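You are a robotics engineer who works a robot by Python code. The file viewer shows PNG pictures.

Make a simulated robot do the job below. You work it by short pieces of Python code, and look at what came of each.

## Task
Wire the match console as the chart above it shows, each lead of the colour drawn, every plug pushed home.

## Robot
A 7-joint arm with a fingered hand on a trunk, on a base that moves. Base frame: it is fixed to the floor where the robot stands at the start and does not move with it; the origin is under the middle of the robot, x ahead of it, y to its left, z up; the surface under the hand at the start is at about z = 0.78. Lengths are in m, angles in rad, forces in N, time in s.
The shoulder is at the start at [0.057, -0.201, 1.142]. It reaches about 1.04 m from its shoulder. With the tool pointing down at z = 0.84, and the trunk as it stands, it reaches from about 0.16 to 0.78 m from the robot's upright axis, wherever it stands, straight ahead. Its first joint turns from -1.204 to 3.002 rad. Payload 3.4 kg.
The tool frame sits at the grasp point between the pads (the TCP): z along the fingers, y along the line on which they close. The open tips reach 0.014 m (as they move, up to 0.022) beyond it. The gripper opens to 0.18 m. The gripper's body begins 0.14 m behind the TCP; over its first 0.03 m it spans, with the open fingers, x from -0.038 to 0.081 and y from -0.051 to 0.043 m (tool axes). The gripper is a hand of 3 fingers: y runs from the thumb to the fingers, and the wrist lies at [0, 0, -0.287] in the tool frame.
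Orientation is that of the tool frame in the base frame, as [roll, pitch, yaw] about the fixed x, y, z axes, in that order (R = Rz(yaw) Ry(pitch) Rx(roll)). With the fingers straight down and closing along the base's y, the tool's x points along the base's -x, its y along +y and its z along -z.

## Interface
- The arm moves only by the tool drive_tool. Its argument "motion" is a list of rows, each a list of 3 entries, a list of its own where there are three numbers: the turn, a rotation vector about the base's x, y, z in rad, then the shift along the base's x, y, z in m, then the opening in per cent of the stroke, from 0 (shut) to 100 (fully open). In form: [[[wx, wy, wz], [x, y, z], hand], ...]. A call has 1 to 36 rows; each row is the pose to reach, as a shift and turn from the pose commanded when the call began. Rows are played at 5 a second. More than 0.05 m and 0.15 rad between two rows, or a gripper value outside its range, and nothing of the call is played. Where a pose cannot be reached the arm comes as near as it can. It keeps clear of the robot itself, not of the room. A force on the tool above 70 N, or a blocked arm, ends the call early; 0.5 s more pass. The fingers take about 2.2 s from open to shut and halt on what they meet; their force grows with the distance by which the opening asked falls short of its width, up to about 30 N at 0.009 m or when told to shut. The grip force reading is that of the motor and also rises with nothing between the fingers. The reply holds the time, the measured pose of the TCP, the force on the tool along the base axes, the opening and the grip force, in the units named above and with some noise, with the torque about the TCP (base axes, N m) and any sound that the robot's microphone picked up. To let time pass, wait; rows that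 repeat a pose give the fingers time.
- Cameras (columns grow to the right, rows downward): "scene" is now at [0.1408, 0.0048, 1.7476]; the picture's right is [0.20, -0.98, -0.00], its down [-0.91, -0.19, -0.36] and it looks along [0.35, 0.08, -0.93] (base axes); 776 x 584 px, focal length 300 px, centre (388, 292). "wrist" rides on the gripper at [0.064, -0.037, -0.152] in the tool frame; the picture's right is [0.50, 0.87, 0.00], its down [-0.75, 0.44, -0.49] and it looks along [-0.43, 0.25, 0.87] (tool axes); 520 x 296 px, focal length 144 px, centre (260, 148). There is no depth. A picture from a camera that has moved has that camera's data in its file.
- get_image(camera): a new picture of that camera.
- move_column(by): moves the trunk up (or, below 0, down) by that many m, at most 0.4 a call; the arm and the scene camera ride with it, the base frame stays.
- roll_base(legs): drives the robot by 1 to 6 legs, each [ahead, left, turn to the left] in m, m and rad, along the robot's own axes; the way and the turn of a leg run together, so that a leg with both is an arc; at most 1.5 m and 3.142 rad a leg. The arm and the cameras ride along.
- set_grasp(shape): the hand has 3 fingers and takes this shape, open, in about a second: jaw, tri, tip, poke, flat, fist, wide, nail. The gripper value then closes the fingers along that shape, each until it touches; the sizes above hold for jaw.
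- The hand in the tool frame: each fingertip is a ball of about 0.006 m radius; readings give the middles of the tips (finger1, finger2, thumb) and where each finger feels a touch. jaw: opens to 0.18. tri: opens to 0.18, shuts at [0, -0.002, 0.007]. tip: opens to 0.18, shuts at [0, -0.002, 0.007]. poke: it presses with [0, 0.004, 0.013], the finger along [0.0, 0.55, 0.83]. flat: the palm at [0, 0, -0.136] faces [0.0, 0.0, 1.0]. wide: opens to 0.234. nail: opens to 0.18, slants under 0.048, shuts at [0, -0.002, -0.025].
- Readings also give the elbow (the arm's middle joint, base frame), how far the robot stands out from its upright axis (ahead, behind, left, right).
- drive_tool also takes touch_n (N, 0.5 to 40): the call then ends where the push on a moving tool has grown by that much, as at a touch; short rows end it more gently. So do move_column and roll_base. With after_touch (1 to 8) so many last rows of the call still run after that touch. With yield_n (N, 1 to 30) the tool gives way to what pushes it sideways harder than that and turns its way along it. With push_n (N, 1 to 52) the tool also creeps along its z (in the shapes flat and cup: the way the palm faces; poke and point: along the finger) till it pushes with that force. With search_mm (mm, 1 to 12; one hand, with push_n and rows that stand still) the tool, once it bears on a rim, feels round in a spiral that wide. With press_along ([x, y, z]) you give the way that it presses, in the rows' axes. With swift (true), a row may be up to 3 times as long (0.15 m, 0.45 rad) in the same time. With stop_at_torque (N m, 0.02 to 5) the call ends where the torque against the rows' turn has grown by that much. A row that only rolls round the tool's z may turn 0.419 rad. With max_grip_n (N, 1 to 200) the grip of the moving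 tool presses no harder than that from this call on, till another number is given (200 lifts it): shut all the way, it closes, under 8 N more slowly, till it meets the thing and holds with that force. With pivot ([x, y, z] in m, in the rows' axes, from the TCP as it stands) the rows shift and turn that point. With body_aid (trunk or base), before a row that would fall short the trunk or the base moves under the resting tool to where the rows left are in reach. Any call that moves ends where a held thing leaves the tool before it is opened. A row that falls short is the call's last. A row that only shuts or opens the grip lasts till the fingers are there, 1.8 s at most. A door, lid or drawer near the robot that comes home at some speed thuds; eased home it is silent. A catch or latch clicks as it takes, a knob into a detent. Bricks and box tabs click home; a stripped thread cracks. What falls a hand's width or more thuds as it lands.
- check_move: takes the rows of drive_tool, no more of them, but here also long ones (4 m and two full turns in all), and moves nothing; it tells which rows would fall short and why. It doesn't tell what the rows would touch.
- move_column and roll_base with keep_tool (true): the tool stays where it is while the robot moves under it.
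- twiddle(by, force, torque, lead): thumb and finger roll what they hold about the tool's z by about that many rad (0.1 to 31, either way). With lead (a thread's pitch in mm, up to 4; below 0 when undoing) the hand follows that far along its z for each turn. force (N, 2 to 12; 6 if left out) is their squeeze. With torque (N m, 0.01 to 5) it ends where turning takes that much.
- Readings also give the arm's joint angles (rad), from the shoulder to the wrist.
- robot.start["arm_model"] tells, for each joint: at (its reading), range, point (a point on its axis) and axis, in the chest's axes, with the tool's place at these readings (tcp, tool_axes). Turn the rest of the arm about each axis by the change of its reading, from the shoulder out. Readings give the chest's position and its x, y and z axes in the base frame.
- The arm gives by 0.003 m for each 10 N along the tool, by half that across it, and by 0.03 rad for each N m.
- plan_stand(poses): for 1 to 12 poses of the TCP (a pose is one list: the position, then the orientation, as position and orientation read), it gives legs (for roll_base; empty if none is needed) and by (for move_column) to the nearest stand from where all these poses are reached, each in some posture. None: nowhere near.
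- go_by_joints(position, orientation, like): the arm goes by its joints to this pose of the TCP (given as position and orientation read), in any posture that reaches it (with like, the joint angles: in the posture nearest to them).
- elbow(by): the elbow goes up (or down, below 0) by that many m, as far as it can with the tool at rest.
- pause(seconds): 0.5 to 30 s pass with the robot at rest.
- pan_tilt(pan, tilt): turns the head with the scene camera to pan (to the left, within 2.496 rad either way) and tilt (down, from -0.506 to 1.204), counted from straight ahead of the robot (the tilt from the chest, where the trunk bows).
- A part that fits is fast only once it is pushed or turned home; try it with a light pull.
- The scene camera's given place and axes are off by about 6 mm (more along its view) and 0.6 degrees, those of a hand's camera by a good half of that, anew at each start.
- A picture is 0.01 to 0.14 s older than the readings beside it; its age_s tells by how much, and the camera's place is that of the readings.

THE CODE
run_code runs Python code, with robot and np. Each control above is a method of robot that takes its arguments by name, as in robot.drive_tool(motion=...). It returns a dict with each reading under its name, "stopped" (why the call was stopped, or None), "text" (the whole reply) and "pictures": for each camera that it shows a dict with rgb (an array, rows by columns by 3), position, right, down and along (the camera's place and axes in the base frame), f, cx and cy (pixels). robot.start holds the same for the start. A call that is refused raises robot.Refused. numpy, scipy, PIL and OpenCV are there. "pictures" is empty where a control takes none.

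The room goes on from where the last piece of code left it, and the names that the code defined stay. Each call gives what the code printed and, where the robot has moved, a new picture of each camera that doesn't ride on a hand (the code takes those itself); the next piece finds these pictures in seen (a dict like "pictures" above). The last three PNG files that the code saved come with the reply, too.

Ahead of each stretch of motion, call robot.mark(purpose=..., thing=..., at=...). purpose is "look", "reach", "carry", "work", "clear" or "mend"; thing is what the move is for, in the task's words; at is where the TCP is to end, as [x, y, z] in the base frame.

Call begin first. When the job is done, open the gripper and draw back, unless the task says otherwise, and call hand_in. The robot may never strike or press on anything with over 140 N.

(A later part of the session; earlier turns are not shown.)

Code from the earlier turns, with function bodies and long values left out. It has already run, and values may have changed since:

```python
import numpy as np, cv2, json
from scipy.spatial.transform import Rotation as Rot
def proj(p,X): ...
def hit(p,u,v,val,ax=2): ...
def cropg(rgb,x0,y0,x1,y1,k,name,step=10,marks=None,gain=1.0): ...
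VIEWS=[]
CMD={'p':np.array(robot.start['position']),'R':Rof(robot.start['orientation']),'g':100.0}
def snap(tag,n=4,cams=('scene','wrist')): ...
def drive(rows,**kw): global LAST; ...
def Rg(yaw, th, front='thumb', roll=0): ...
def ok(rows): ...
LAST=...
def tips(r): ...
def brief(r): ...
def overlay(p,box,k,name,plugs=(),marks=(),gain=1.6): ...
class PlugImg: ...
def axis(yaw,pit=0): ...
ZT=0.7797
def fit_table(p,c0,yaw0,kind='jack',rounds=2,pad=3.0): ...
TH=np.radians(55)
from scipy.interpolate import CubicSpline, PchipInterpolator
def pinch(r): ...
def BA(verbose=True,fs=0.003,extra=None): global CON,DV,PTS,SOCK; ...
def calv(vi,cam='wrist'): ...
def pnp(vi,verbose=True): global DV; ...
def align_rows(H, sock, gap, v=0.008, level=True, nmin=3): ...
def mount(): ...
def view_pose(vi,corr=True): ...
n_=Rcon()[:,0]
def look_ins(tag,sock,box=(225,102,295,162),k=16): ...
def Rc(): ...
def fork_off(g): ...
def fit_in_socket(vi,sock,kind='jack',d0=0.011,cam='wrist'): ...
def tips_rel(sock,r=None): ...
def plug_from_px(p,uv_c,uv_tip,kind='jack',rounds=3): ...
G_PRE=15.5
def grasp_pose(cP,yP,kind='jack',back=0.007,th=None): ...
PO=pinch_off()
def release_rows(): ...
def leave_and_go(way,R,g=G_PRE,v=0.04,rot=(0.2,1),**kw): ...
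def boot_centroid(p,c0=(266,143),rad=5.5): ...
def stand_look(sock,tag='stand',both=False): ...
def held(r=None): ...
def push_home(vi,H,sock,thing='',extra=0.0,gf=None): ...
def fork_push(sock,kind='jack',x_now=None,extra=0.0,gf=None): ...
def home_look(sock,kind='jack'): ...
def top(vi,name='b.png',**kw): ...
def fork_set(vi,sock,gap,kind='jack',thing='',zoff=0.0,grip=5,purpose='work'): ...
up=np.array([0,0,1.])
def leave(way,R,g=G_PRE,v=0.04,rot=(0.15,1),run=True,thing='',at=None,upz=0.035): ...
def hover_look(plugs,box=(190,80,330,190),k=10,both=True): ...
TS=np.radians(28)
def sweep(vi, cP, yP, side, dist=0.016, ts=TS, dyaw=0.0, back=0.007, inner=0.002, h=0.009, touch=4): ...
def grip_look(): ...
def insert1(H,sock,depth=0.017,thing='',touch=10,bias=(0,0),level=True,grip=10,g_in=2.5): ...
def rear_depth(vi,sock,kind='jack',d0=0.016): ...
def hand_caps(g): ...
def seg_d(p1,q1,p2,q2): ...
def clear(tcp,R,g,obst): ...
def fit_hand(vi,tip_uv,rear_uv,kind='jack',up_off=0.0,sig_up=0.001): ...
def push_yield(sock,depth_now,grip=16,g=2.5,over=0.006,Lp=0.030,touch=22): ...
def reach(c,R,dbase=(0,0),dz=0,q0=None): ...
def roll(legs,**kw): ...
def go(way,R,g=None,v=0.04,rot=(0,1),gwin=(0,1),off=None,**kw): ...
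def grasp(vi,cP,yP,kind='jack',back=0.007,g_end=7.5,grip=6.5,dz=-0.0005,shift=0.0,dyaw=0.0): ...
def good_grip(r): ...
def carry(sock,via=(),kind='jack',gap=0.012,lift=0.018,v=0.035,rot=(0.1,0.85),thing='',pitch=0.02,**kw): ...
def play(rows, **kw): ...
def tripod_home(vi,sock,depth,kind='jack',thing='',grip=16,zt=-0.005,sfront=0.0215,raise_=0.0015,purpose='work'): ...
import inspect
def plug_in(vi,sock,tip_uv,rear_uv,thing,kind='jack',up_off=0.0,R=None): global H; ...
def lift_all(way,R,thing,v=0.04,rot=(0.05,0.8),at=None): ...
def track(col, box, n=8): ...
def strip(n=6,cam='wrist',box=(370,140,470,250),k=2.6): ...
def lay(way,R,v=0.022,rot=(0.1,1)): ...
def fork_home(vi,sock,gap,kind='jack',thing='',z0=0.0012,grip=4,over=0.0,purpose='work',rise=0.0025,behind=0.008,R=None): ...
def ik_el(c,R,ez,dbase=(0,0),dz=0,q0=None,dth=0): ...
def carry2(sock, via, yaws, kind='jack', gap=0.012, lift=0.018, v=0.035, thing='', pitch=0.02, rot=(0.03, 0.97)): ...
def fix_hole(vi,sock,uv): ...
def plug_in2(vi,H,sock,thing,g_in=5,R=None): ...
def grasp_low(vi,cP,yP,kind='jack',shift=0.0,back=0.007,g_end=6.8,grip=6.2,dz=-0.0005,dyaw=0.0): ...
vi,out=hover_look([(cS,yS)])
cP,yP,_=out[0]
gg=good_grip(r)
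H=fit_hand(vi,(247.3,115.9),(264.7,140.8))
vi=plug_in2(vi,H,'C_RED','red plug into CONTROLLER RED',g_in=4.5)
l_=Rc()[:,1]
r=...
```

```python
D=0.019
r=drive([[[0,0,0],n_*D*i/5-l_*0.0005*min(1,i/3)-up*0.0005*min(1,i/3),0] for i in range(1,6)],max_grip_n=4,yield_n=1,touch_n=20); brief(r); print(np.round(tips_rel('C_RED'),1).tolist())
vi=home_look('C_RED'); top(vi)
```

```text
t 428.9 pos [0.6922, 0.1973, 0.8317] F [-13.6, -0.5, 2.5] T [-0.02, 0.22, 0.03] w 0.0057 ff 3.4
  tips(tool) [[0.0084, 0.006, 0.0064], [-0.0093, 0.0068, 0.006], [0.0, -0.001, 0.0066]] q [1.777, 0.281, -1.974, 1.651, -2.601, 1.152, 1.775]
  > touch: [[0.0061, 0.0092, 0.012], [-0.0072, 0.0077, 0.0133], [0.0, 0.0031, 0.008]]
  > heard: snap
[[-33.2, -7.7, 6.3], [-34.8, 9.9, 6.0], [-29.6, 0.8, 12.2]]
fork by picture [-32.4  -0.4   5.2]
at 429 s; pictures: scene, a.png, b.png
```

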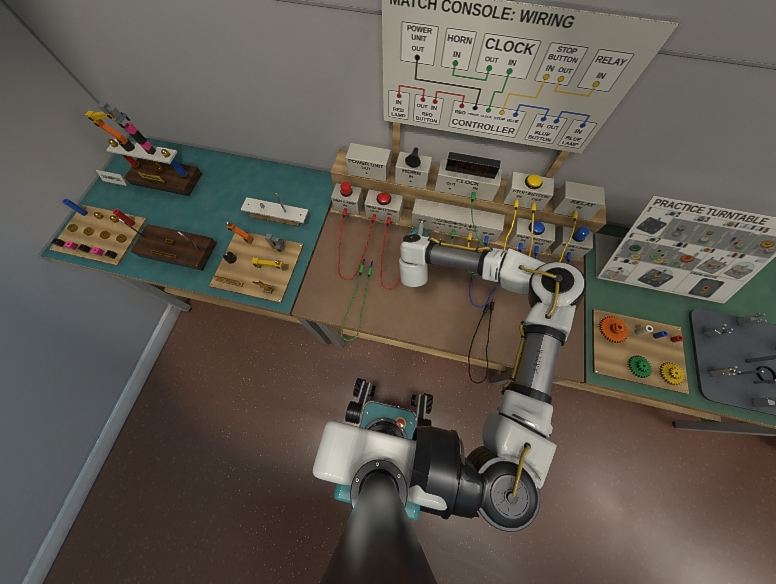

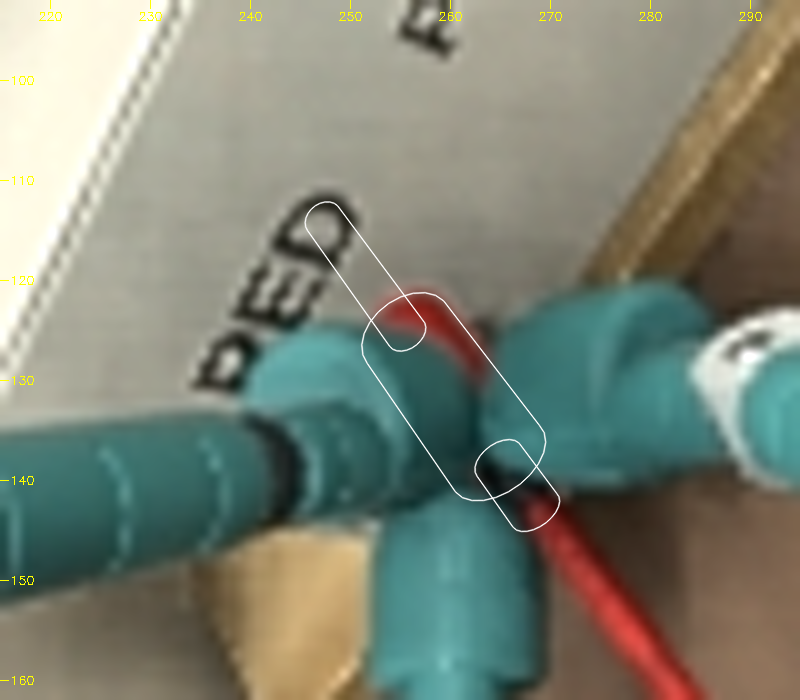

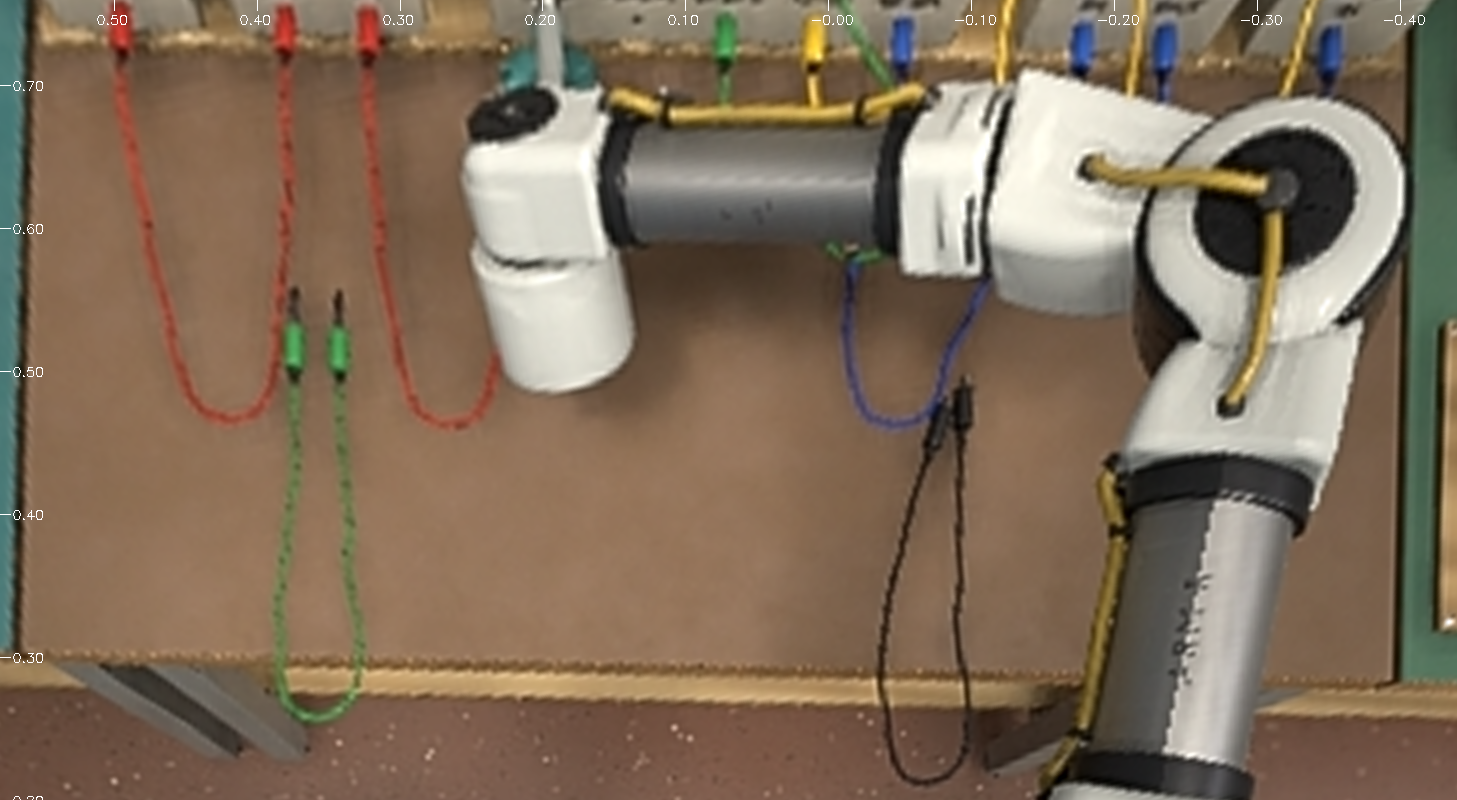

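```python
ps=calv(vi,'scene'); zk=ZT+0.0065
cKa,yKa,e=fit_table(ps,np.array([0.458,-0.075,zk]),np.radians(-20),'dc',rounds=3,pad=2); print(cKa,np.degrees(yKa),e)
cKb,yKb,e=fit_table(ps,np.array([0.475,-0.093,zk]),np.radians(0),'dc',rounds=3,pad=2); print(cKb,np.degrees(yKb),e)
pw=calv(74); u,v_=proj(pw,cKb); print(u,v_)
overlay(pw,(int(u)-35,int(v_)-30,int(u)+35,int(v_)+60),11,'a.png',[(cKa,axis(yKa),'dc'),(cKb,axis(yKb),'dc')])
bx,by=LAST['robot x, y, heading'][:2]
for base in [(-0.05,-0.05),(-0.09,-0.05),(-0.09,0.0),(-0.12,0.0),(-0.12,0.05),(-0.05,-0.2)]:
    db=(base[0]-bx,base[1]-by); print('base',base)
    for nm,c,R in [('steep',(0.44,-0.10,0.79),Rg(0,TS)),('g0',(0.46,-0.125,0.787),Rg(0,TH)),('g20',(0.46,-0.125,0.787),Rg(0.35,TH)),('g40',(0.46,-0.125,0.787),Rg(0.7,TH)),('C_PWR',SOCK['C_PWR']-n_*0.03,Rg(CON[0],TH)),('a-40',(0.44,-0.07,0.787),Rg(-0.7,TH))]:
        print('   ',nm,reach(np.array(c),R,db))
```

```text
[ 0.4605 -0.0759  0.7862] -17.962629613029677 8.627225571330372
[ 0.4748 -0.093   0.7862] -0.08522826907537405 6.872337936414787
251.01816861450035 176.09182173887535
base (-0.05, -0.05)
    steep ([1.73, 0.61, -1.82, 2.17, -2.16, 1.39, 1.66], np.float64(0.0), 'margin', np.float64(0.34), 'elbow', [0.33, -0.44, 1.16])
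    g0 ([1.72, 0.5, -2.11, 2.39, -2.81, 1.64, 2.09], np.float64(0.0), 'margin', np.float64(0.05), 'elbow', [0.35, -0.41, 1.15])
    g20 ([0.24, 0.79, -0.48, 2.43, -2.83, 1.15, 0.6], np.float64(0.001), 'margin', np.float64(0.03), 'elbow', [0.06, -0.51, 0.88])
    g40 ([0.5, 1.12, -0.75, 2.25, -2.37, 0.67, 0.35], np.float64(0.001), 'margin', np.float64(0.27), 'elbow', [0.09, -0.58, 0.99])
    C_PWR ([1.68, -0.11, -1.86, 1.22, -2.49, 1.22, 1.67], np.float64(0.0), 'margin', np.float64(0.29), 'elbow', [0.38, -0.18, 1.14])
    a-40 ([1.82, -0.13, -2.13, 1.82, -2.03, 1.84, 2.69], np.float64(0.0), 'margin', np.float64(0.17), 'elbow', [0.38, -0.17, 1.18])
base (-0.09, -0.05)
    steep ([1.7, 0.62, -1.78, 2.06, -2.15, 1.35, 1.54], np.float64(0.0), 'margin', np.float64(0.45), 'elbow', [0.29, -0.44, 1.15])
    g0 ([1.68, 0.58, -2.02, 2.31, -2.82, 1.54, 1.95], np.float64(0.0), 'margin', np.float64(0.04), 'elbow', [0.3, -0.43, 1.14])
    g20 ([0.47, 0.86, -0.67, 2.32, -2.8, 1.11, 0.72], np.float64(0.001), 'margin', np.float64(0.06), 'elbow', [0.07, -0.52, 0.91])
    g40 ([0.61, 1.07, -0.82, 2.13, -2.29, 0.66, 0.27], np.float64(0.001), 'margin', np.float64(0.38), 'elbow', [0.08, -0.57, 0.98])
    C_PWR ([1.65, -0.13, -1.85, 1.06, -2.47, 1.12, 1.57], np.float64(0.0), 'margin', np.float64(0.27), 'elbow', [0.34, -0.17, 1.13])
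    a-40 ([1.81, -0.09, -2.12, 1.74, -2.08, 1.8, 2.58], np.float64(0.0), 'margin', np.float64(0.21), 'elbow', [0.34, -0.19, 1.18])
base (-0.09, 0.0)
    steep ([1.65, 0.78, -1.72, 2.11, -2.17, 1.34, 1.43], np.float64(0.0), 'margin', np.float64(0.4), 'elbow', [0.25, -0.44, 1.14])
    g0 ([1.77, 0.7, -2.14, 2.36, -2.86, 1.44, 1.97], np.float64(0.001), 'margin', np.float64(0.0), 'elbow', [0.27, -0.42, 1.16])
    g20 ([0.4, 1.01, -0.6, 2.31, -2.71, 0.97, 0.71], np.float64(0.001), 'margin', np.float64(0.16), 'elbow', [0.05, -0.51, 0.95])
    g40 ([0.72, 1.23, -0.98, 2.09, -2.14, 0.47, 0.19], np.float64(0.001), 'margin', np.float64(0.43), 'elbow', [0.06, -0.55, 1.04])
    C_PWR ([1.68, -0.01, -1.87, 1.21, -2.48, 1.12, 1.62], np.float64(0.0), 'margin', np.float64(0.38), 'elbow', [0.34, -0.16, 1.14])
    a-40 ([1.83, 0.02, -2.16, 1.86, -2.12, 1.79, 2.6], np.float64(0.0), 'margin', np.float64(0.22), 'elbow', [0.34, -0.18, 1.19])
base (-0.12, 0.0)
    steep ([1.64, 0.76, -1.7, 2.02, -2.15, 1.31, 1.36], np.float64(0.0), 'margin', np.float64(0.49), 'elbow', [0.23, -0.44, 1.13])
    g0 ([1.64, 0.78, -1.96, 2.28, -2.86, 1.38, 1.8], np.float64(0.001), 'margin', np.float64(0.0), 'elbow', [0.22, -0.45, 1.13])
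    g20 ([0.96, 1.1, -1.19, 2.24, -2.75, 0.89, 1.02], np.float64(0.001), 'margin', np.float64(0.11), 'elbow', [0.09, -0.53, 1.03])
    g40 ([0.9, 1.2, -1.14, 2.0, -2.07, 0.44, 0.15], np.float64(0.001), 'margin', np.float64(0.51), 'elbow', [0.05, -0.54, 1.04])
    C_PWR ([1.66, -0.04, -1.86, 1.08, -2.46, 1.05, 1.54], np.float64(0.0), 'margin', np.float64(0.37), 'elbow', [0.31, -0.15, 1.14])
    a-40 ([1.82, 0.05, -2.14, 1.79, -2.16, 1.76, 2.52], np.float64(0.0), 'margin', np.float64(0.25), 'elbow', [0.31, -0.19, 1.19])
base (-0.12, 0.05)
    steep ([1.57, 0.91, -1.63, 2.05, -2.16, 1.29, 1.23], np.float64(0.0), 'margin', np.float64(0.47), 'elbow', [0.19, -0.43, 1.12])
    g0 ([2.09, 0.51, -2.55, 2.3, -2.86, 1.23, 2.32], np.float64(0.02), 'margin', np.float64(0.0), 'elbow', [0.25, -0.32, 1.26])
    g20 ([0.41, 1.11, -0.56, 2.19, -2.57, 0.81, 0.63], np.float64(0.001), 'margin', np.float64(0.3), 'elbow', [0.01, -0.48, 0.98])
    g40 ([0.73, 1.28, -1.01, 1.93, -1.75, 0.36, -0.22], np.float64(0.0), 'margin', np.float64(0.58), 'elbow', [0.02, -0.51, 1.05])
    C_PWR ([1.68, 0.09, -1.87, 1.21, -2.48, 1.05, 1.56], np.float64(0.0), 'margin', np.float64(0.38), 'elbow', [0.32, -0.15, 1.14])
    a-40 ([1.83, 0.18, -2.16, 1.9, -2.22, 1.75, 2.52], np.float64(0.0), 'margin', np.float64(0.26), 'elbow', [0.31, -0.19, 1.19])
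base (-0.05, -0.2)
    steep ([1.78, 0.15, -1.85, 1.89, -2.05, 1.39, 1.83], np.float64(0.0), 'margin', np.float64(0.55), 'elbow', [0.38, -0.43, 1.18])
    g0 ([1.76, 0.01, -2.06, 2.09, -2.54, 1.68, 2.25], np.float64(0.0), 'margin', np.float64(0.32), 'elbow', [0.38, -0.37, 1.17])
    g20 ([1.62, 0.36, -1.95, 2.28, -2.85, 1.45, 1.81], np.float64(0.0), 'margin', np.float64(0.01), 'elbow', [0.37, -0.51, 1.12])
    g40 ([0.65, 0.67, -0.92, 2.25, -2.7, 1.05, 0.53], np.float64(0.0), 'margin', np.float64(0.16), 'elbow', [0.18, -0.62, 0.89])
    C_PWR ([1.39, -0.4, -1.42, 0.81, -2.86, 1.23, 1.35], np.float64(0.198), 'margin', np.float64(0.0), 'elbow', [0.33, -0.22, 1.06])
    a-40 ([1.67, -0.4, -1.99, 1.39, -2.08, 1.94, 2.48], np.float64(0.0), 'margin', np.float64(0.0), 'elbow', [0.34, -0.22, 1.13])
at 429 s; pictures: a.png
```

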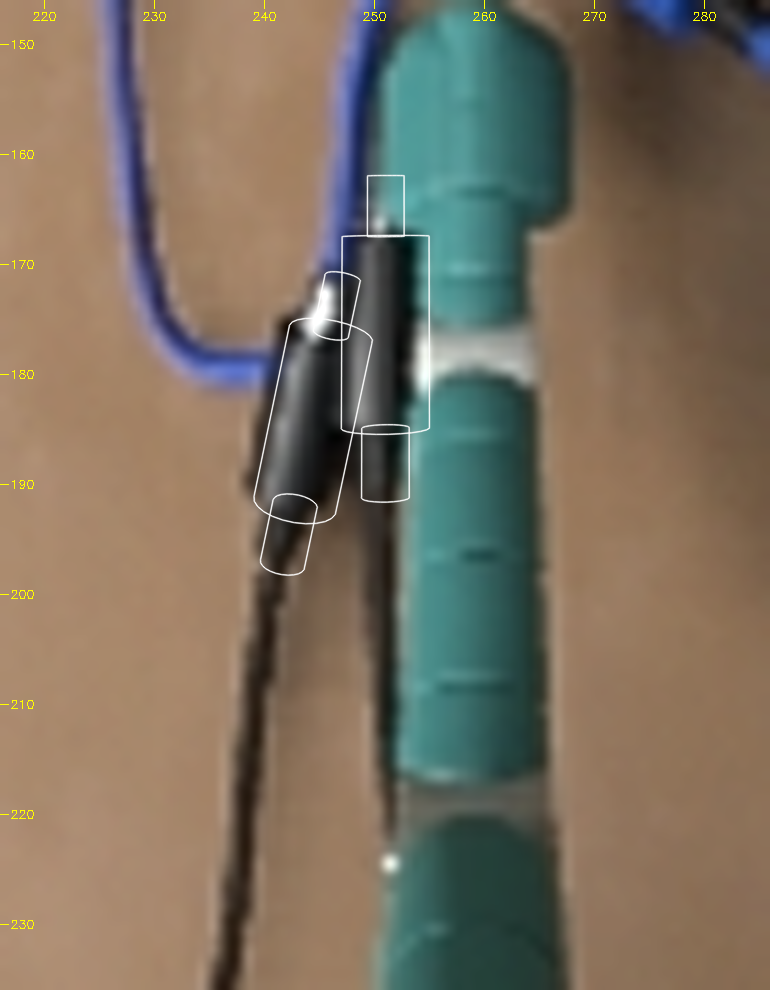

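```python
Rs=Rg(0.0,TS); cf=np.array([0.4385,-0.0995,ZT+0.034]); hov=cf+Rs@(PO-fork_off(G_PRE))
r=leave([[0.60,0.175,0.875],[0.50,0.135,0.88]],Rs,thing='black lead, first plug',at=hov,upz=0.028)
if r is not None and r['stopped'] is None:
    r=roll([[-0.04,-0.23,0]])
    if r['stopped'] is None:
        r=go([hov+[0.002,0,0.02],hov],Rs,G_PRE,v=0.03)
        vi,out=hover_look([(cKb,yKb,'dc'),(cKa,yKa,'dc')]); top(vi); cropg(calv(vi)['rgb'],200,85,320,185,11,'c.png',gain=2.0)
```

```text
t 431.5 pos [0.5062, 0.132, 0.8897] F [-0.3, -0.7, -0.3] T [-0.03, -0.03, 0.0] w 0.0273 ff 0.1
  tips(tool) [[0.0175, 0.0097, 0.0077], [-0.0182, 0.0099, 0.0075], [0.0001, -0.0202, 0.0061]] q [1.984, 0.552, -1.852, 2.011, -1.911, 1.304, 1.52]
t 433.8 pos [0.4648, -0.1031, 0.8898] F [-0.6, -0.8, -0.1] T [0.02, 0.02, 0.0] w 0.0273 ff 0.1
  tips(tool) [[0.0175, 0.0097, 0.0077], [-0.0182, 0.0099, 0.0075], [0.0001, -0.0202, 0.0061]] q [1.984, 0.552, -1.852, 2.011, -1.911, 1.304, 1.52]
  base [-0.0966, -0.0584, -0.01]
t 436.0 pos [0.4429, -0.1001, 0.8247] F [-0.5, -0.4, -0.7] T [0.0, -0.04, 0.0] w 0.0273 ff 0.0
  tips(tool) [[0.0175, 0.0097, 0.0077], [-0.0182, 0.0099, 0.0075], [0.0001, -0.0202, 0.0061]] q [1.883, 0.525, -1.911, 2.04, -2.033, 1.269, 1.621]
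115 wrist {'C_PWR': [1.1, -1.4]}
pnp [-0.2764 -0.1558 -0.2782  0.4927 -1.7212  0.4468]
[ 0.4745 -0.0942  0.7862] -1.4599681444916308 4.138631846692932
[ 0.4611 -0.0768  0.7862] -18.33408847068497 5.590753642330165
at 436 s; pictures: scene, a.png, b.png, c.png
```

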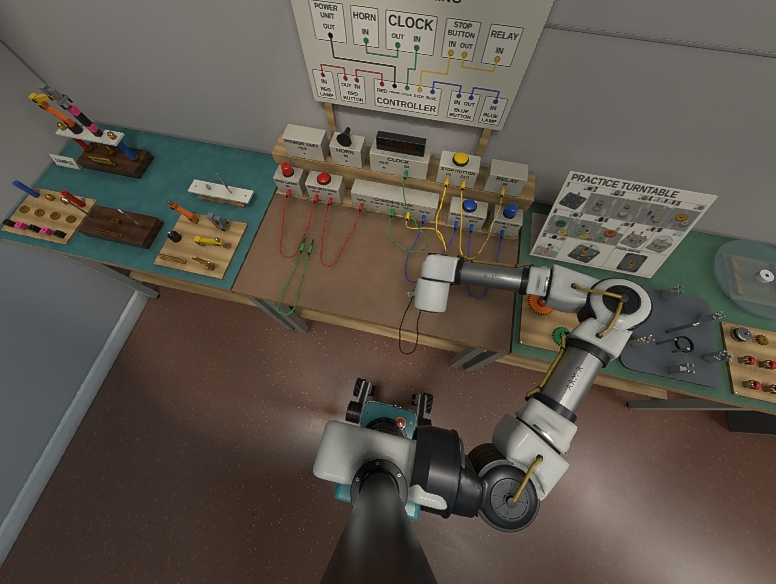

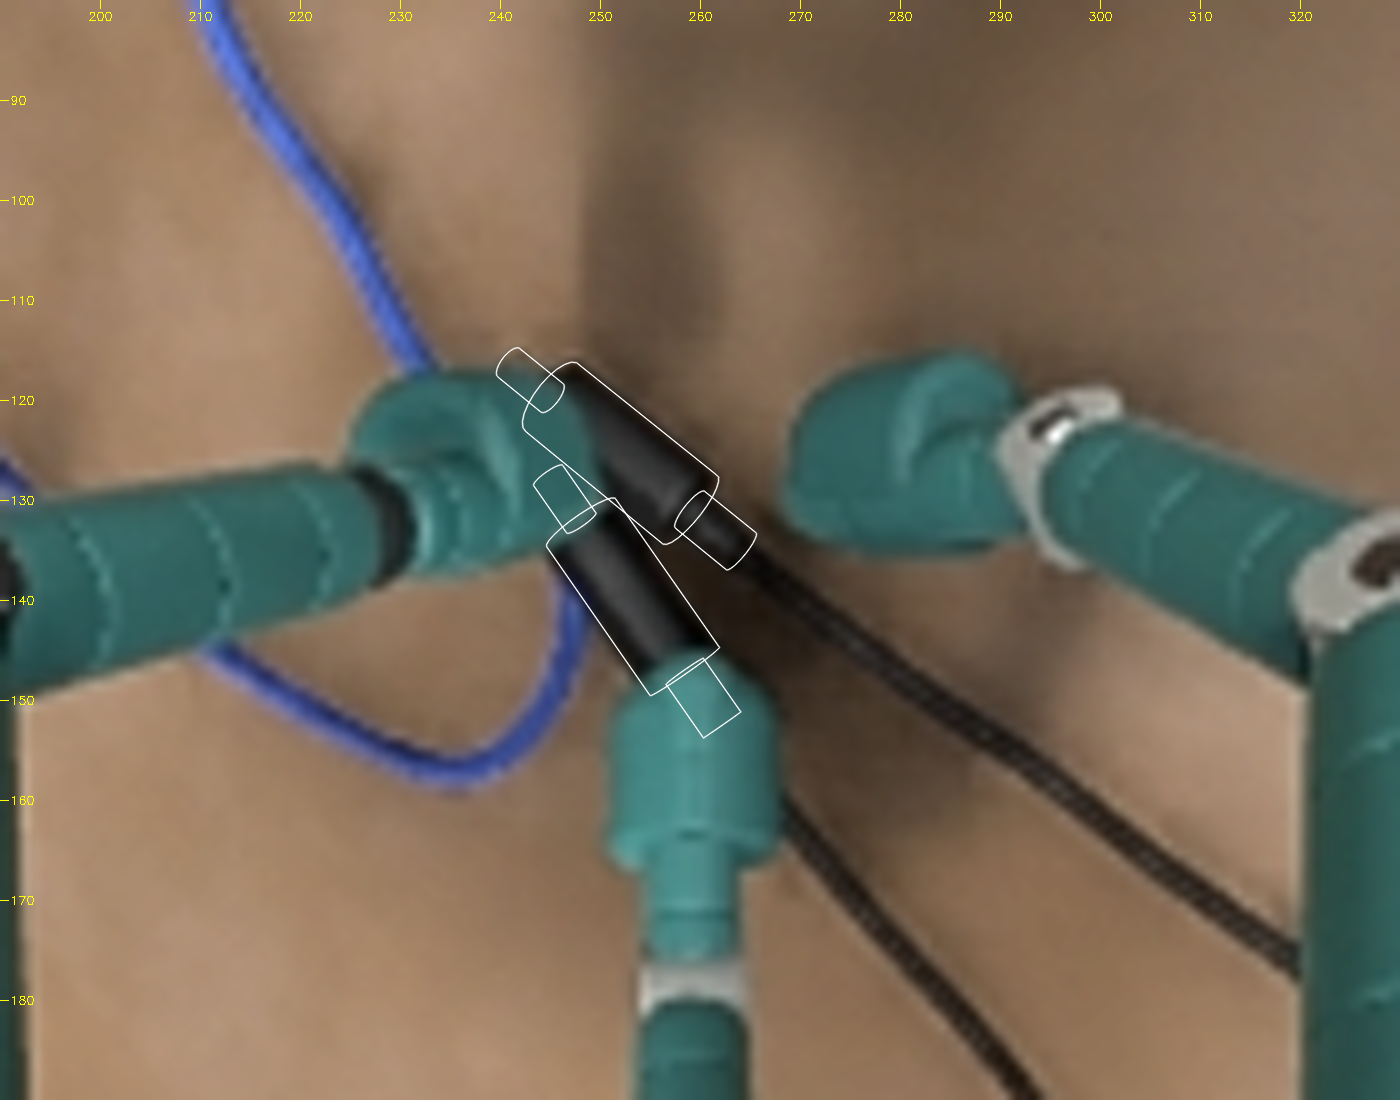

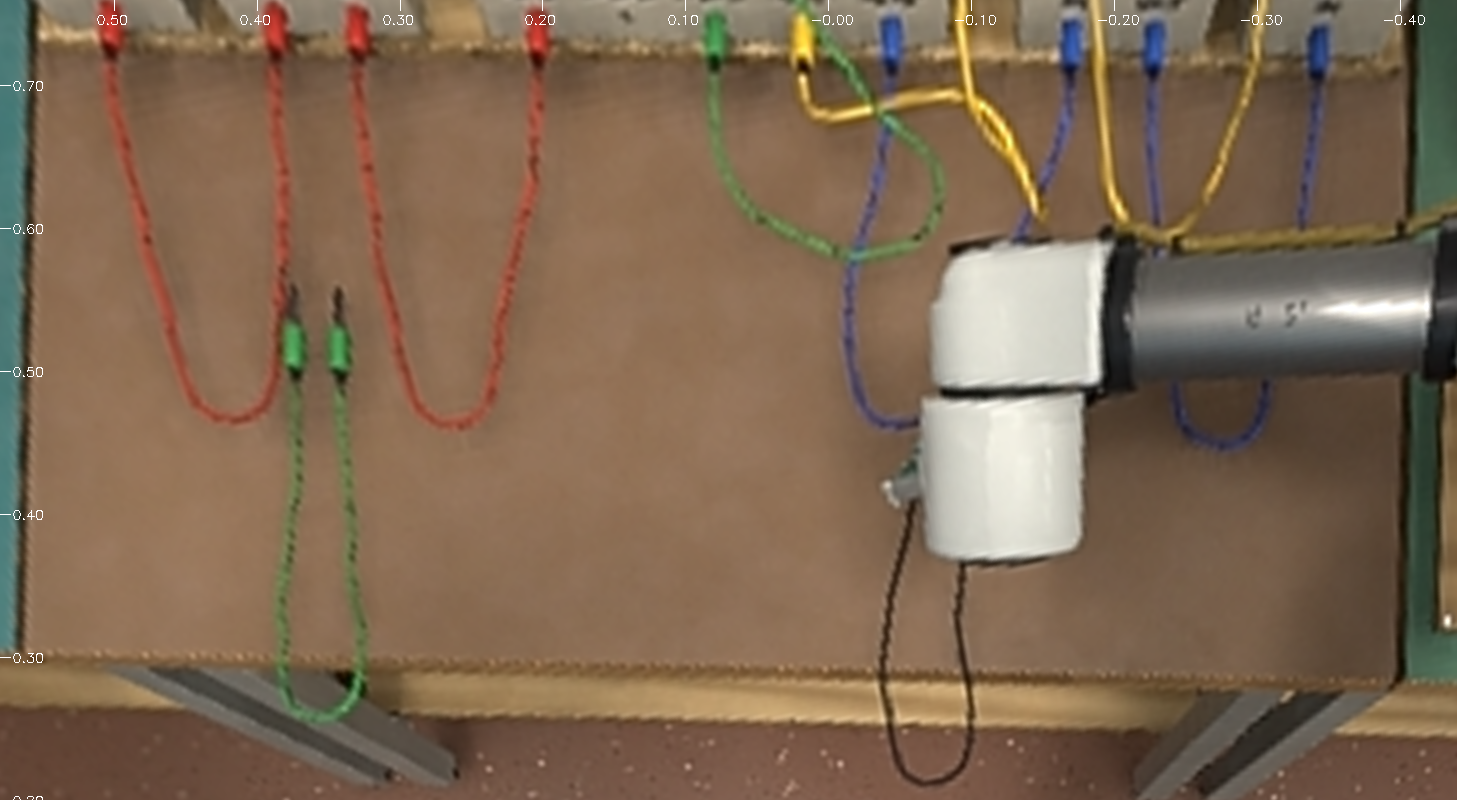

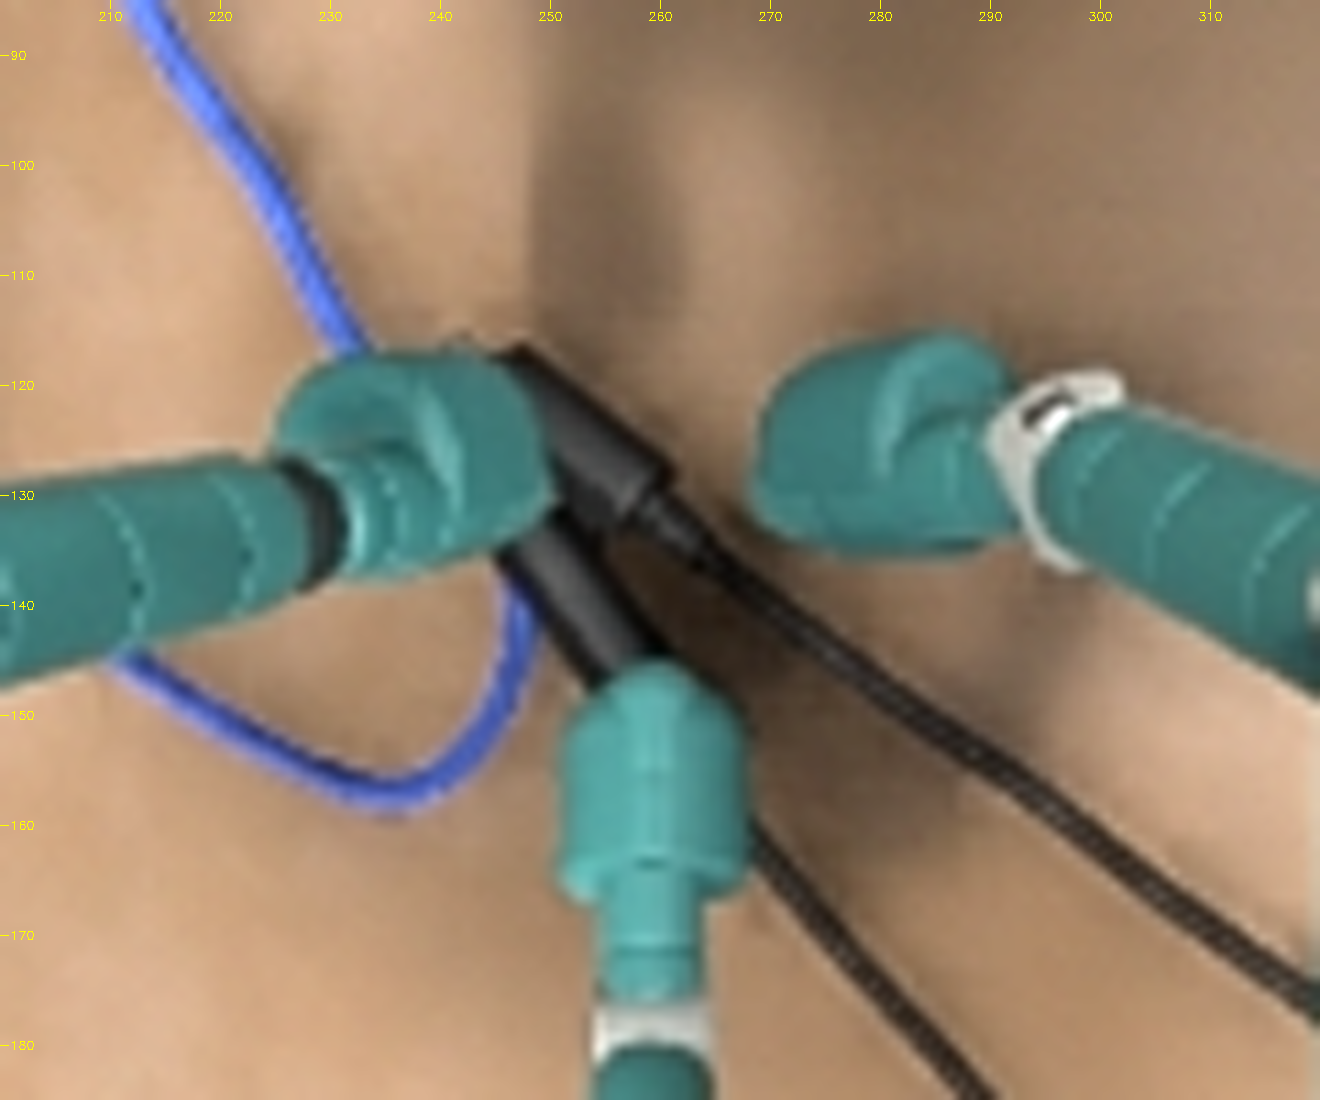

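```python
def sweep_path(vi,pts,yaw_end,h=0.009,ts=TS,touch=4,step=0.007):
    # pts: places (x,y) of the middle between the two side tips; down at the first, then along the others while leaning back
    pt,Rv=view_pose(vi); g=CMD['g']; off=fork_off(g); c0=pt+Rv@off; y0=np.arctan2(*(Rv@np.array([0,-1,1.]))[1::-1])
    P=np.array([[x,y,ZT+h] for x,y in pts]); c=P[0]
    def row(cc,R): return [Rot.from_matrix(R@Rv.T).as_rotvec(),cc-R@off-pt,g]
    R1=Rg(y0,ts); rows=[]; hh=c0[2]-c[2]; n=max(3,int(np.ceil(hh/0.008)))
    for i in range(1,n+1):
        cc=c0+(c-c0)*min(1,i/2); cc[2]=c0[2]-hh*(1-(1-i/n)**1.4); rows.append(row(cc,R1))
    d=np.r_[0,np.cumsum(np.linalg.norm(np.diff(P,axis=0),axis=1))]; m=max(5,int(np.ceil(d[-1]/step))); sp=PchipInterpolator(d/d[-1],P)
    for i in range(1,m+1):
        s=i/m; t=np.clip((s-0.15)/0.85,0,1); rows.append(row(sp(s),Rg(y0+(yaw_end-y0)*t,ts+(TH-ts)*t)))
    if not ok(rows): return None
    r=drive(rows,touch_n=touch); brief(r); print(' tips z',np.round((tips(r)[:,2]-ZT)*1000,1)); return r
r=sweep_path(vi,[(0.4395,-0.1018),(0.441,-0.120),(0.453,-0.141)],-0.02)
v=snap('hov',4,cams=('wrist','scene')); vi=len(VIEWS)-1; pnp(vi); cropg(calv(vi)['rgb'],200,85,320,185,11,'a.png',gain=2.0)
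```

```text
t 439.3 pos [0.4545, -0.1385, 0.8018] F [-0.1, 0.1, 0.7] T [0.01, -0.02, -0.03] w 0.0277 ff 0.0
  tips(tool) [[0.0175, 0.0097, 0.0077], [-0.0182, 0.0099, 0.0075], [0.0001, -0.0202, 0.0061]] q [1.752, 0.503, -2.082, 2.309, -2.765, 1.567, 2.044]
 tips z [ 9.8  9.6 35.1]
116 wrist {}
no holes seen
at 439 s; pictures: scene, a.png
```

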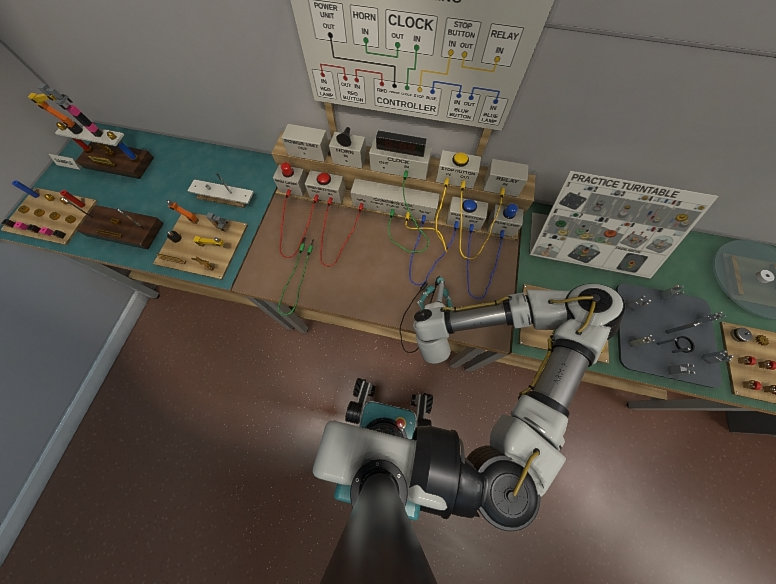

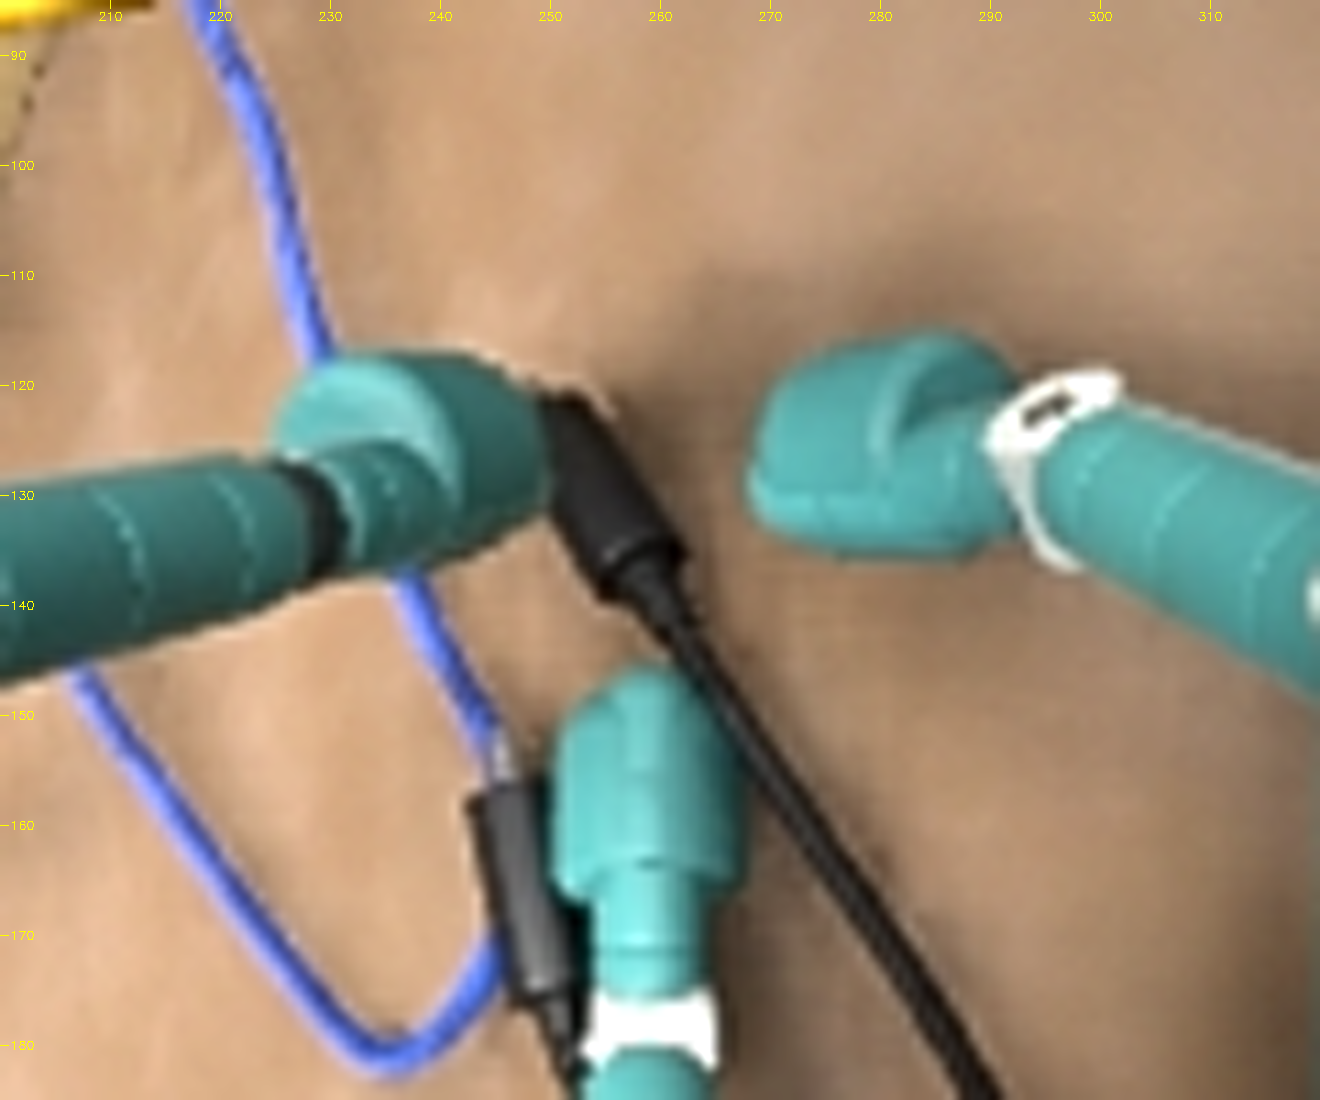

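```python
p=calv(vi); zk=ZT+0.0062
rear=hit(p,258.2,136.0,zk); print('rear',rear)
cP,yP,e=fit_table(p,rear+[0.014,0,0],-0.05,'dc',rounds=3,pad=2.5); print(cP,np.degrees(yP),e)
cA,yA,e=fit_table(p,cKa,yKa,'dc',rounds=3,pad=2.5); print(cA,np.degrees(yA),e)
overlay(p,(232,110,282,180),15,'a.png',[(cP,axis(yP),'dc'),(cA,axis(yA),'dc')],gain=2.2)
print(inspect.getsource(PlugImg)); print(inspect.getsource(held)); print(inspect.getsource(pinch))
```

```text
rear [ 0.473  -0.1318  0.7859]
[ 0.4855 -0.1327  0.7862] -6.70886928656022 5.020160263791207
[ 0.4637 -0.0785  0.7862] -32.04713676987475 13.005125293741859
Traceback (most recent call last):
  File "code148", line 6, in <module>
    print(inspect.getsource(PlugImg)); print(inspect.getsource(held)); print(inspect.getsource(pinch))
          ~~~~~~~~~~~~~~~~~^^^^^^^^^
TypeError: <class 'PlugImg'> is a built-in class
at 439 s; pictures: a.png
```

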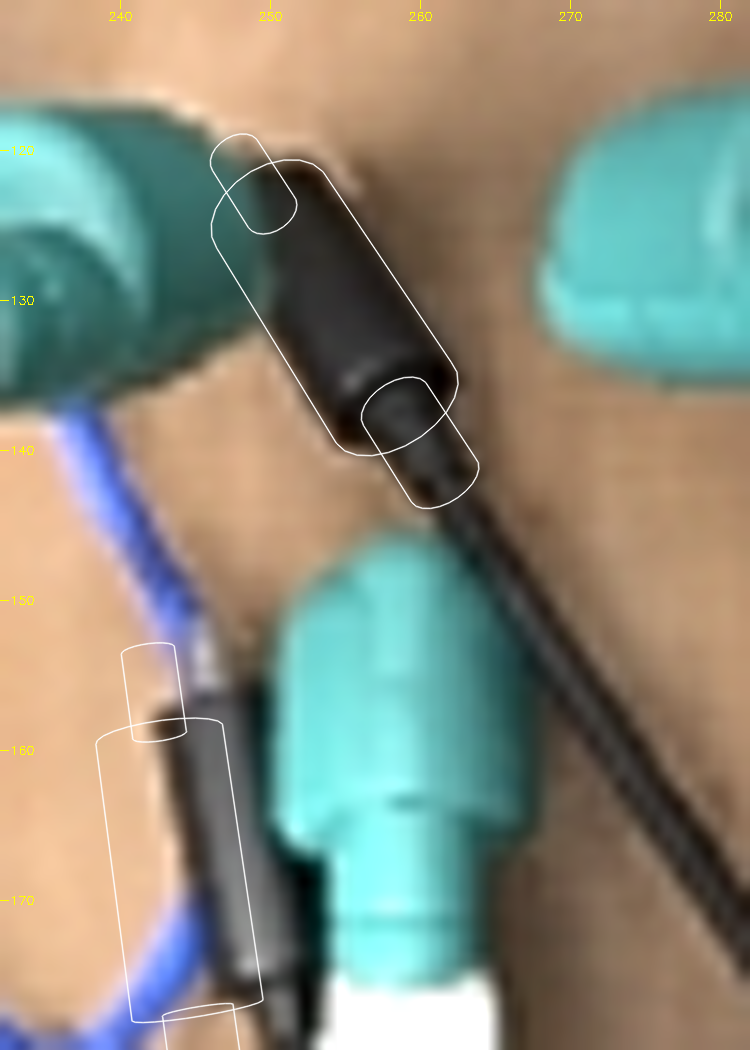

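```python
r=grasp_low(vi,cP,yP,kind='dc',g_end=5.8,grip=6.2,dz=-0.0012); gg=good_grip(r); print(gg); grip_look()
```

```text
t 441.3 pos [0.4764, -0.1334, 0.795] F [-0.1, -0.5, -0.5] T [-0.03, -0.04, -0.03] w 0.0156 ff 6.5
  tips(tool) [[0.0107, 0.0039, 0.0061], [-0.0123, 0.0045, 0.0058], [-0.0002, -0.0081, 0.0052]] q [1.709, 0.447, -2.028, 2.192, -2.714, 1.611, 2.056]
  > mean force: [-0.13, 0.09, 0.43]
  > touch: [[0.0063, 0.0033, 0.0062], [-0.0083, 0.0031, 0.0063], [0.0003, -0.0053, 0.0073]]
 tips z [ 8.6  8.2 18.9]
  span 0.0230 contact below tip centre -0.0006
True
at 441 s; pictures: scene, b.png
```

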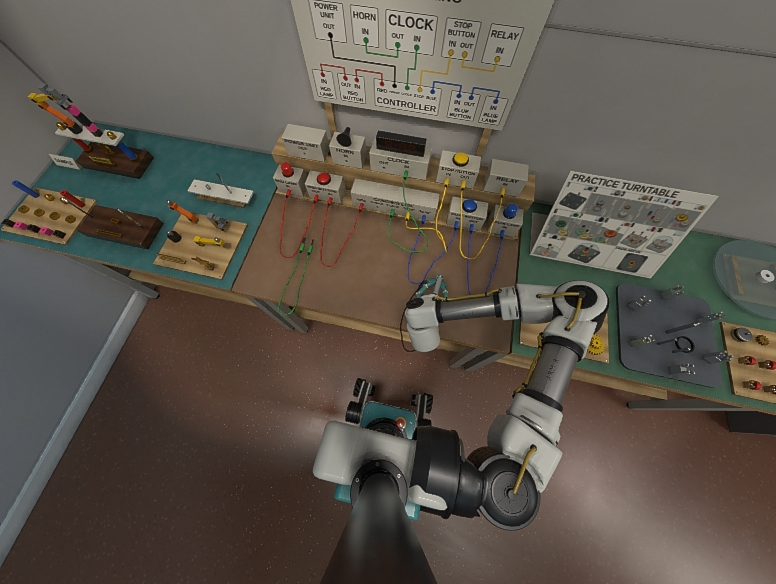

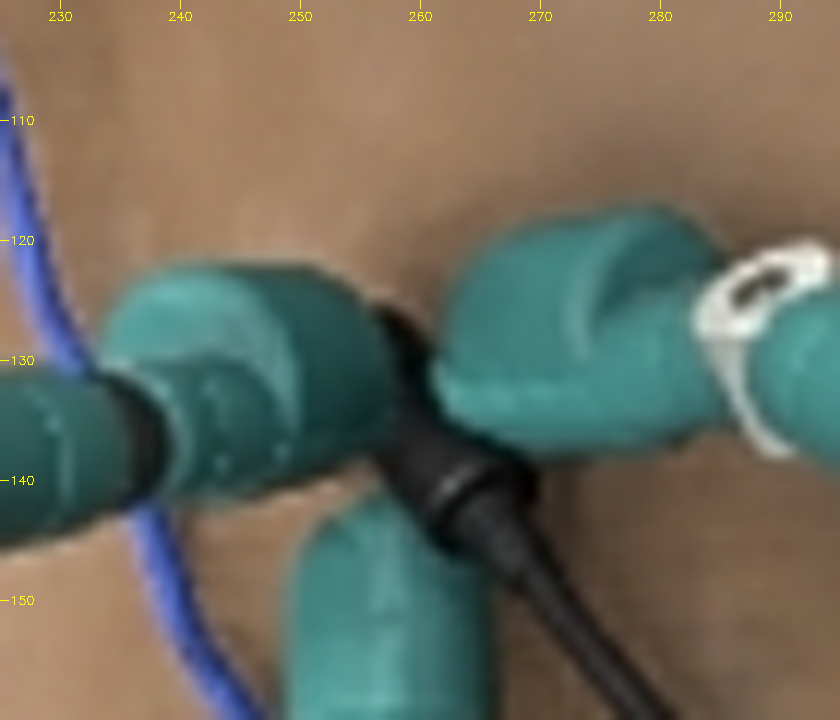

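```python
v=snap('kgrip',6,cams=('wrist',)); viG=len(VIEWS)-1; pG=calv(viG); ptG,RG=view_pose(viG)
c,y,e=fit_table(pG,cP,yP,'dc',rounds=3,pad=2.5); print(c,np.degrees(y),e,'hand yaw',np.degrees(np.arctan2(RG[1,2],RG[0,2])))
overlay(pG,(240,112,285,157),22,'c.png',[(c,axis(y),'dc')],gain=2.4)
print('in tool',RG.T@(c-ptG),RG.T@axis(y),'pinch',pinch(LAST))
r=carry('C_PWR',via=[[0.482,-0.125,0.895],[0.52,0.02,0.925],[0.61,0.125,0.86]],kind='dc',gap=0.012,thing='black lead to CONTROLLER POWER',lift=0.025,v=0.035)
if r is not None and held(r):
    good_grip(r); vi=stand_look('C_PWR',both=True); top(vi); p=calv(vi)
    cropg(p['rgb'],240,112,285,157,22,'a.png',gain=2.4,step=5,marks=[proj(p,SOCK['C_PWR'])])
```

```text
[ 0.4889 -0.1322  0.7862] -11.570120675555614 6.386763771809973 hand yaw -6.837075542594147
in tool [-0.0015  0.0012  0.0134] [ 0.0821 -0.572   0.8162] pinch [-0.0008  0.0042  0.006 ]
rows 17
t 445.2 pos [0.681, 0.1385, 0.8241] F [-0.3, -0.1, -0.5] T [0.02, 0.0, 0.0] w 0.0138 ff 6.0
  tips(tool) [[0.0102, 0.004, 0.0077], [-0.0123, 0.0048, 0.0059], [0.0001, -0.0075, 0.0045]] q [1.62, -0.155, -1.81, 1.087, -2.55, 1.178, 1.599]
  > touch: [[0.005, 0.0042, 0.0066], [-0.0082, 0.0048, 0.0057], [0.0006, -0.0041, 0.0069]]
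  span 0.0225 contact below tip centre -0.0003
119 wrist {'PWR': [-1.8, 0.5], 'HORN': [-0.4, 0.4], 'CLK_OUT': [0.2, 0.3]}
pnp [ 0.81   -0.1318 -0.547  -1.2346  0.4289 -1.3808]
at 445 s; pictures: scene, c.png, b.png, a.png
```

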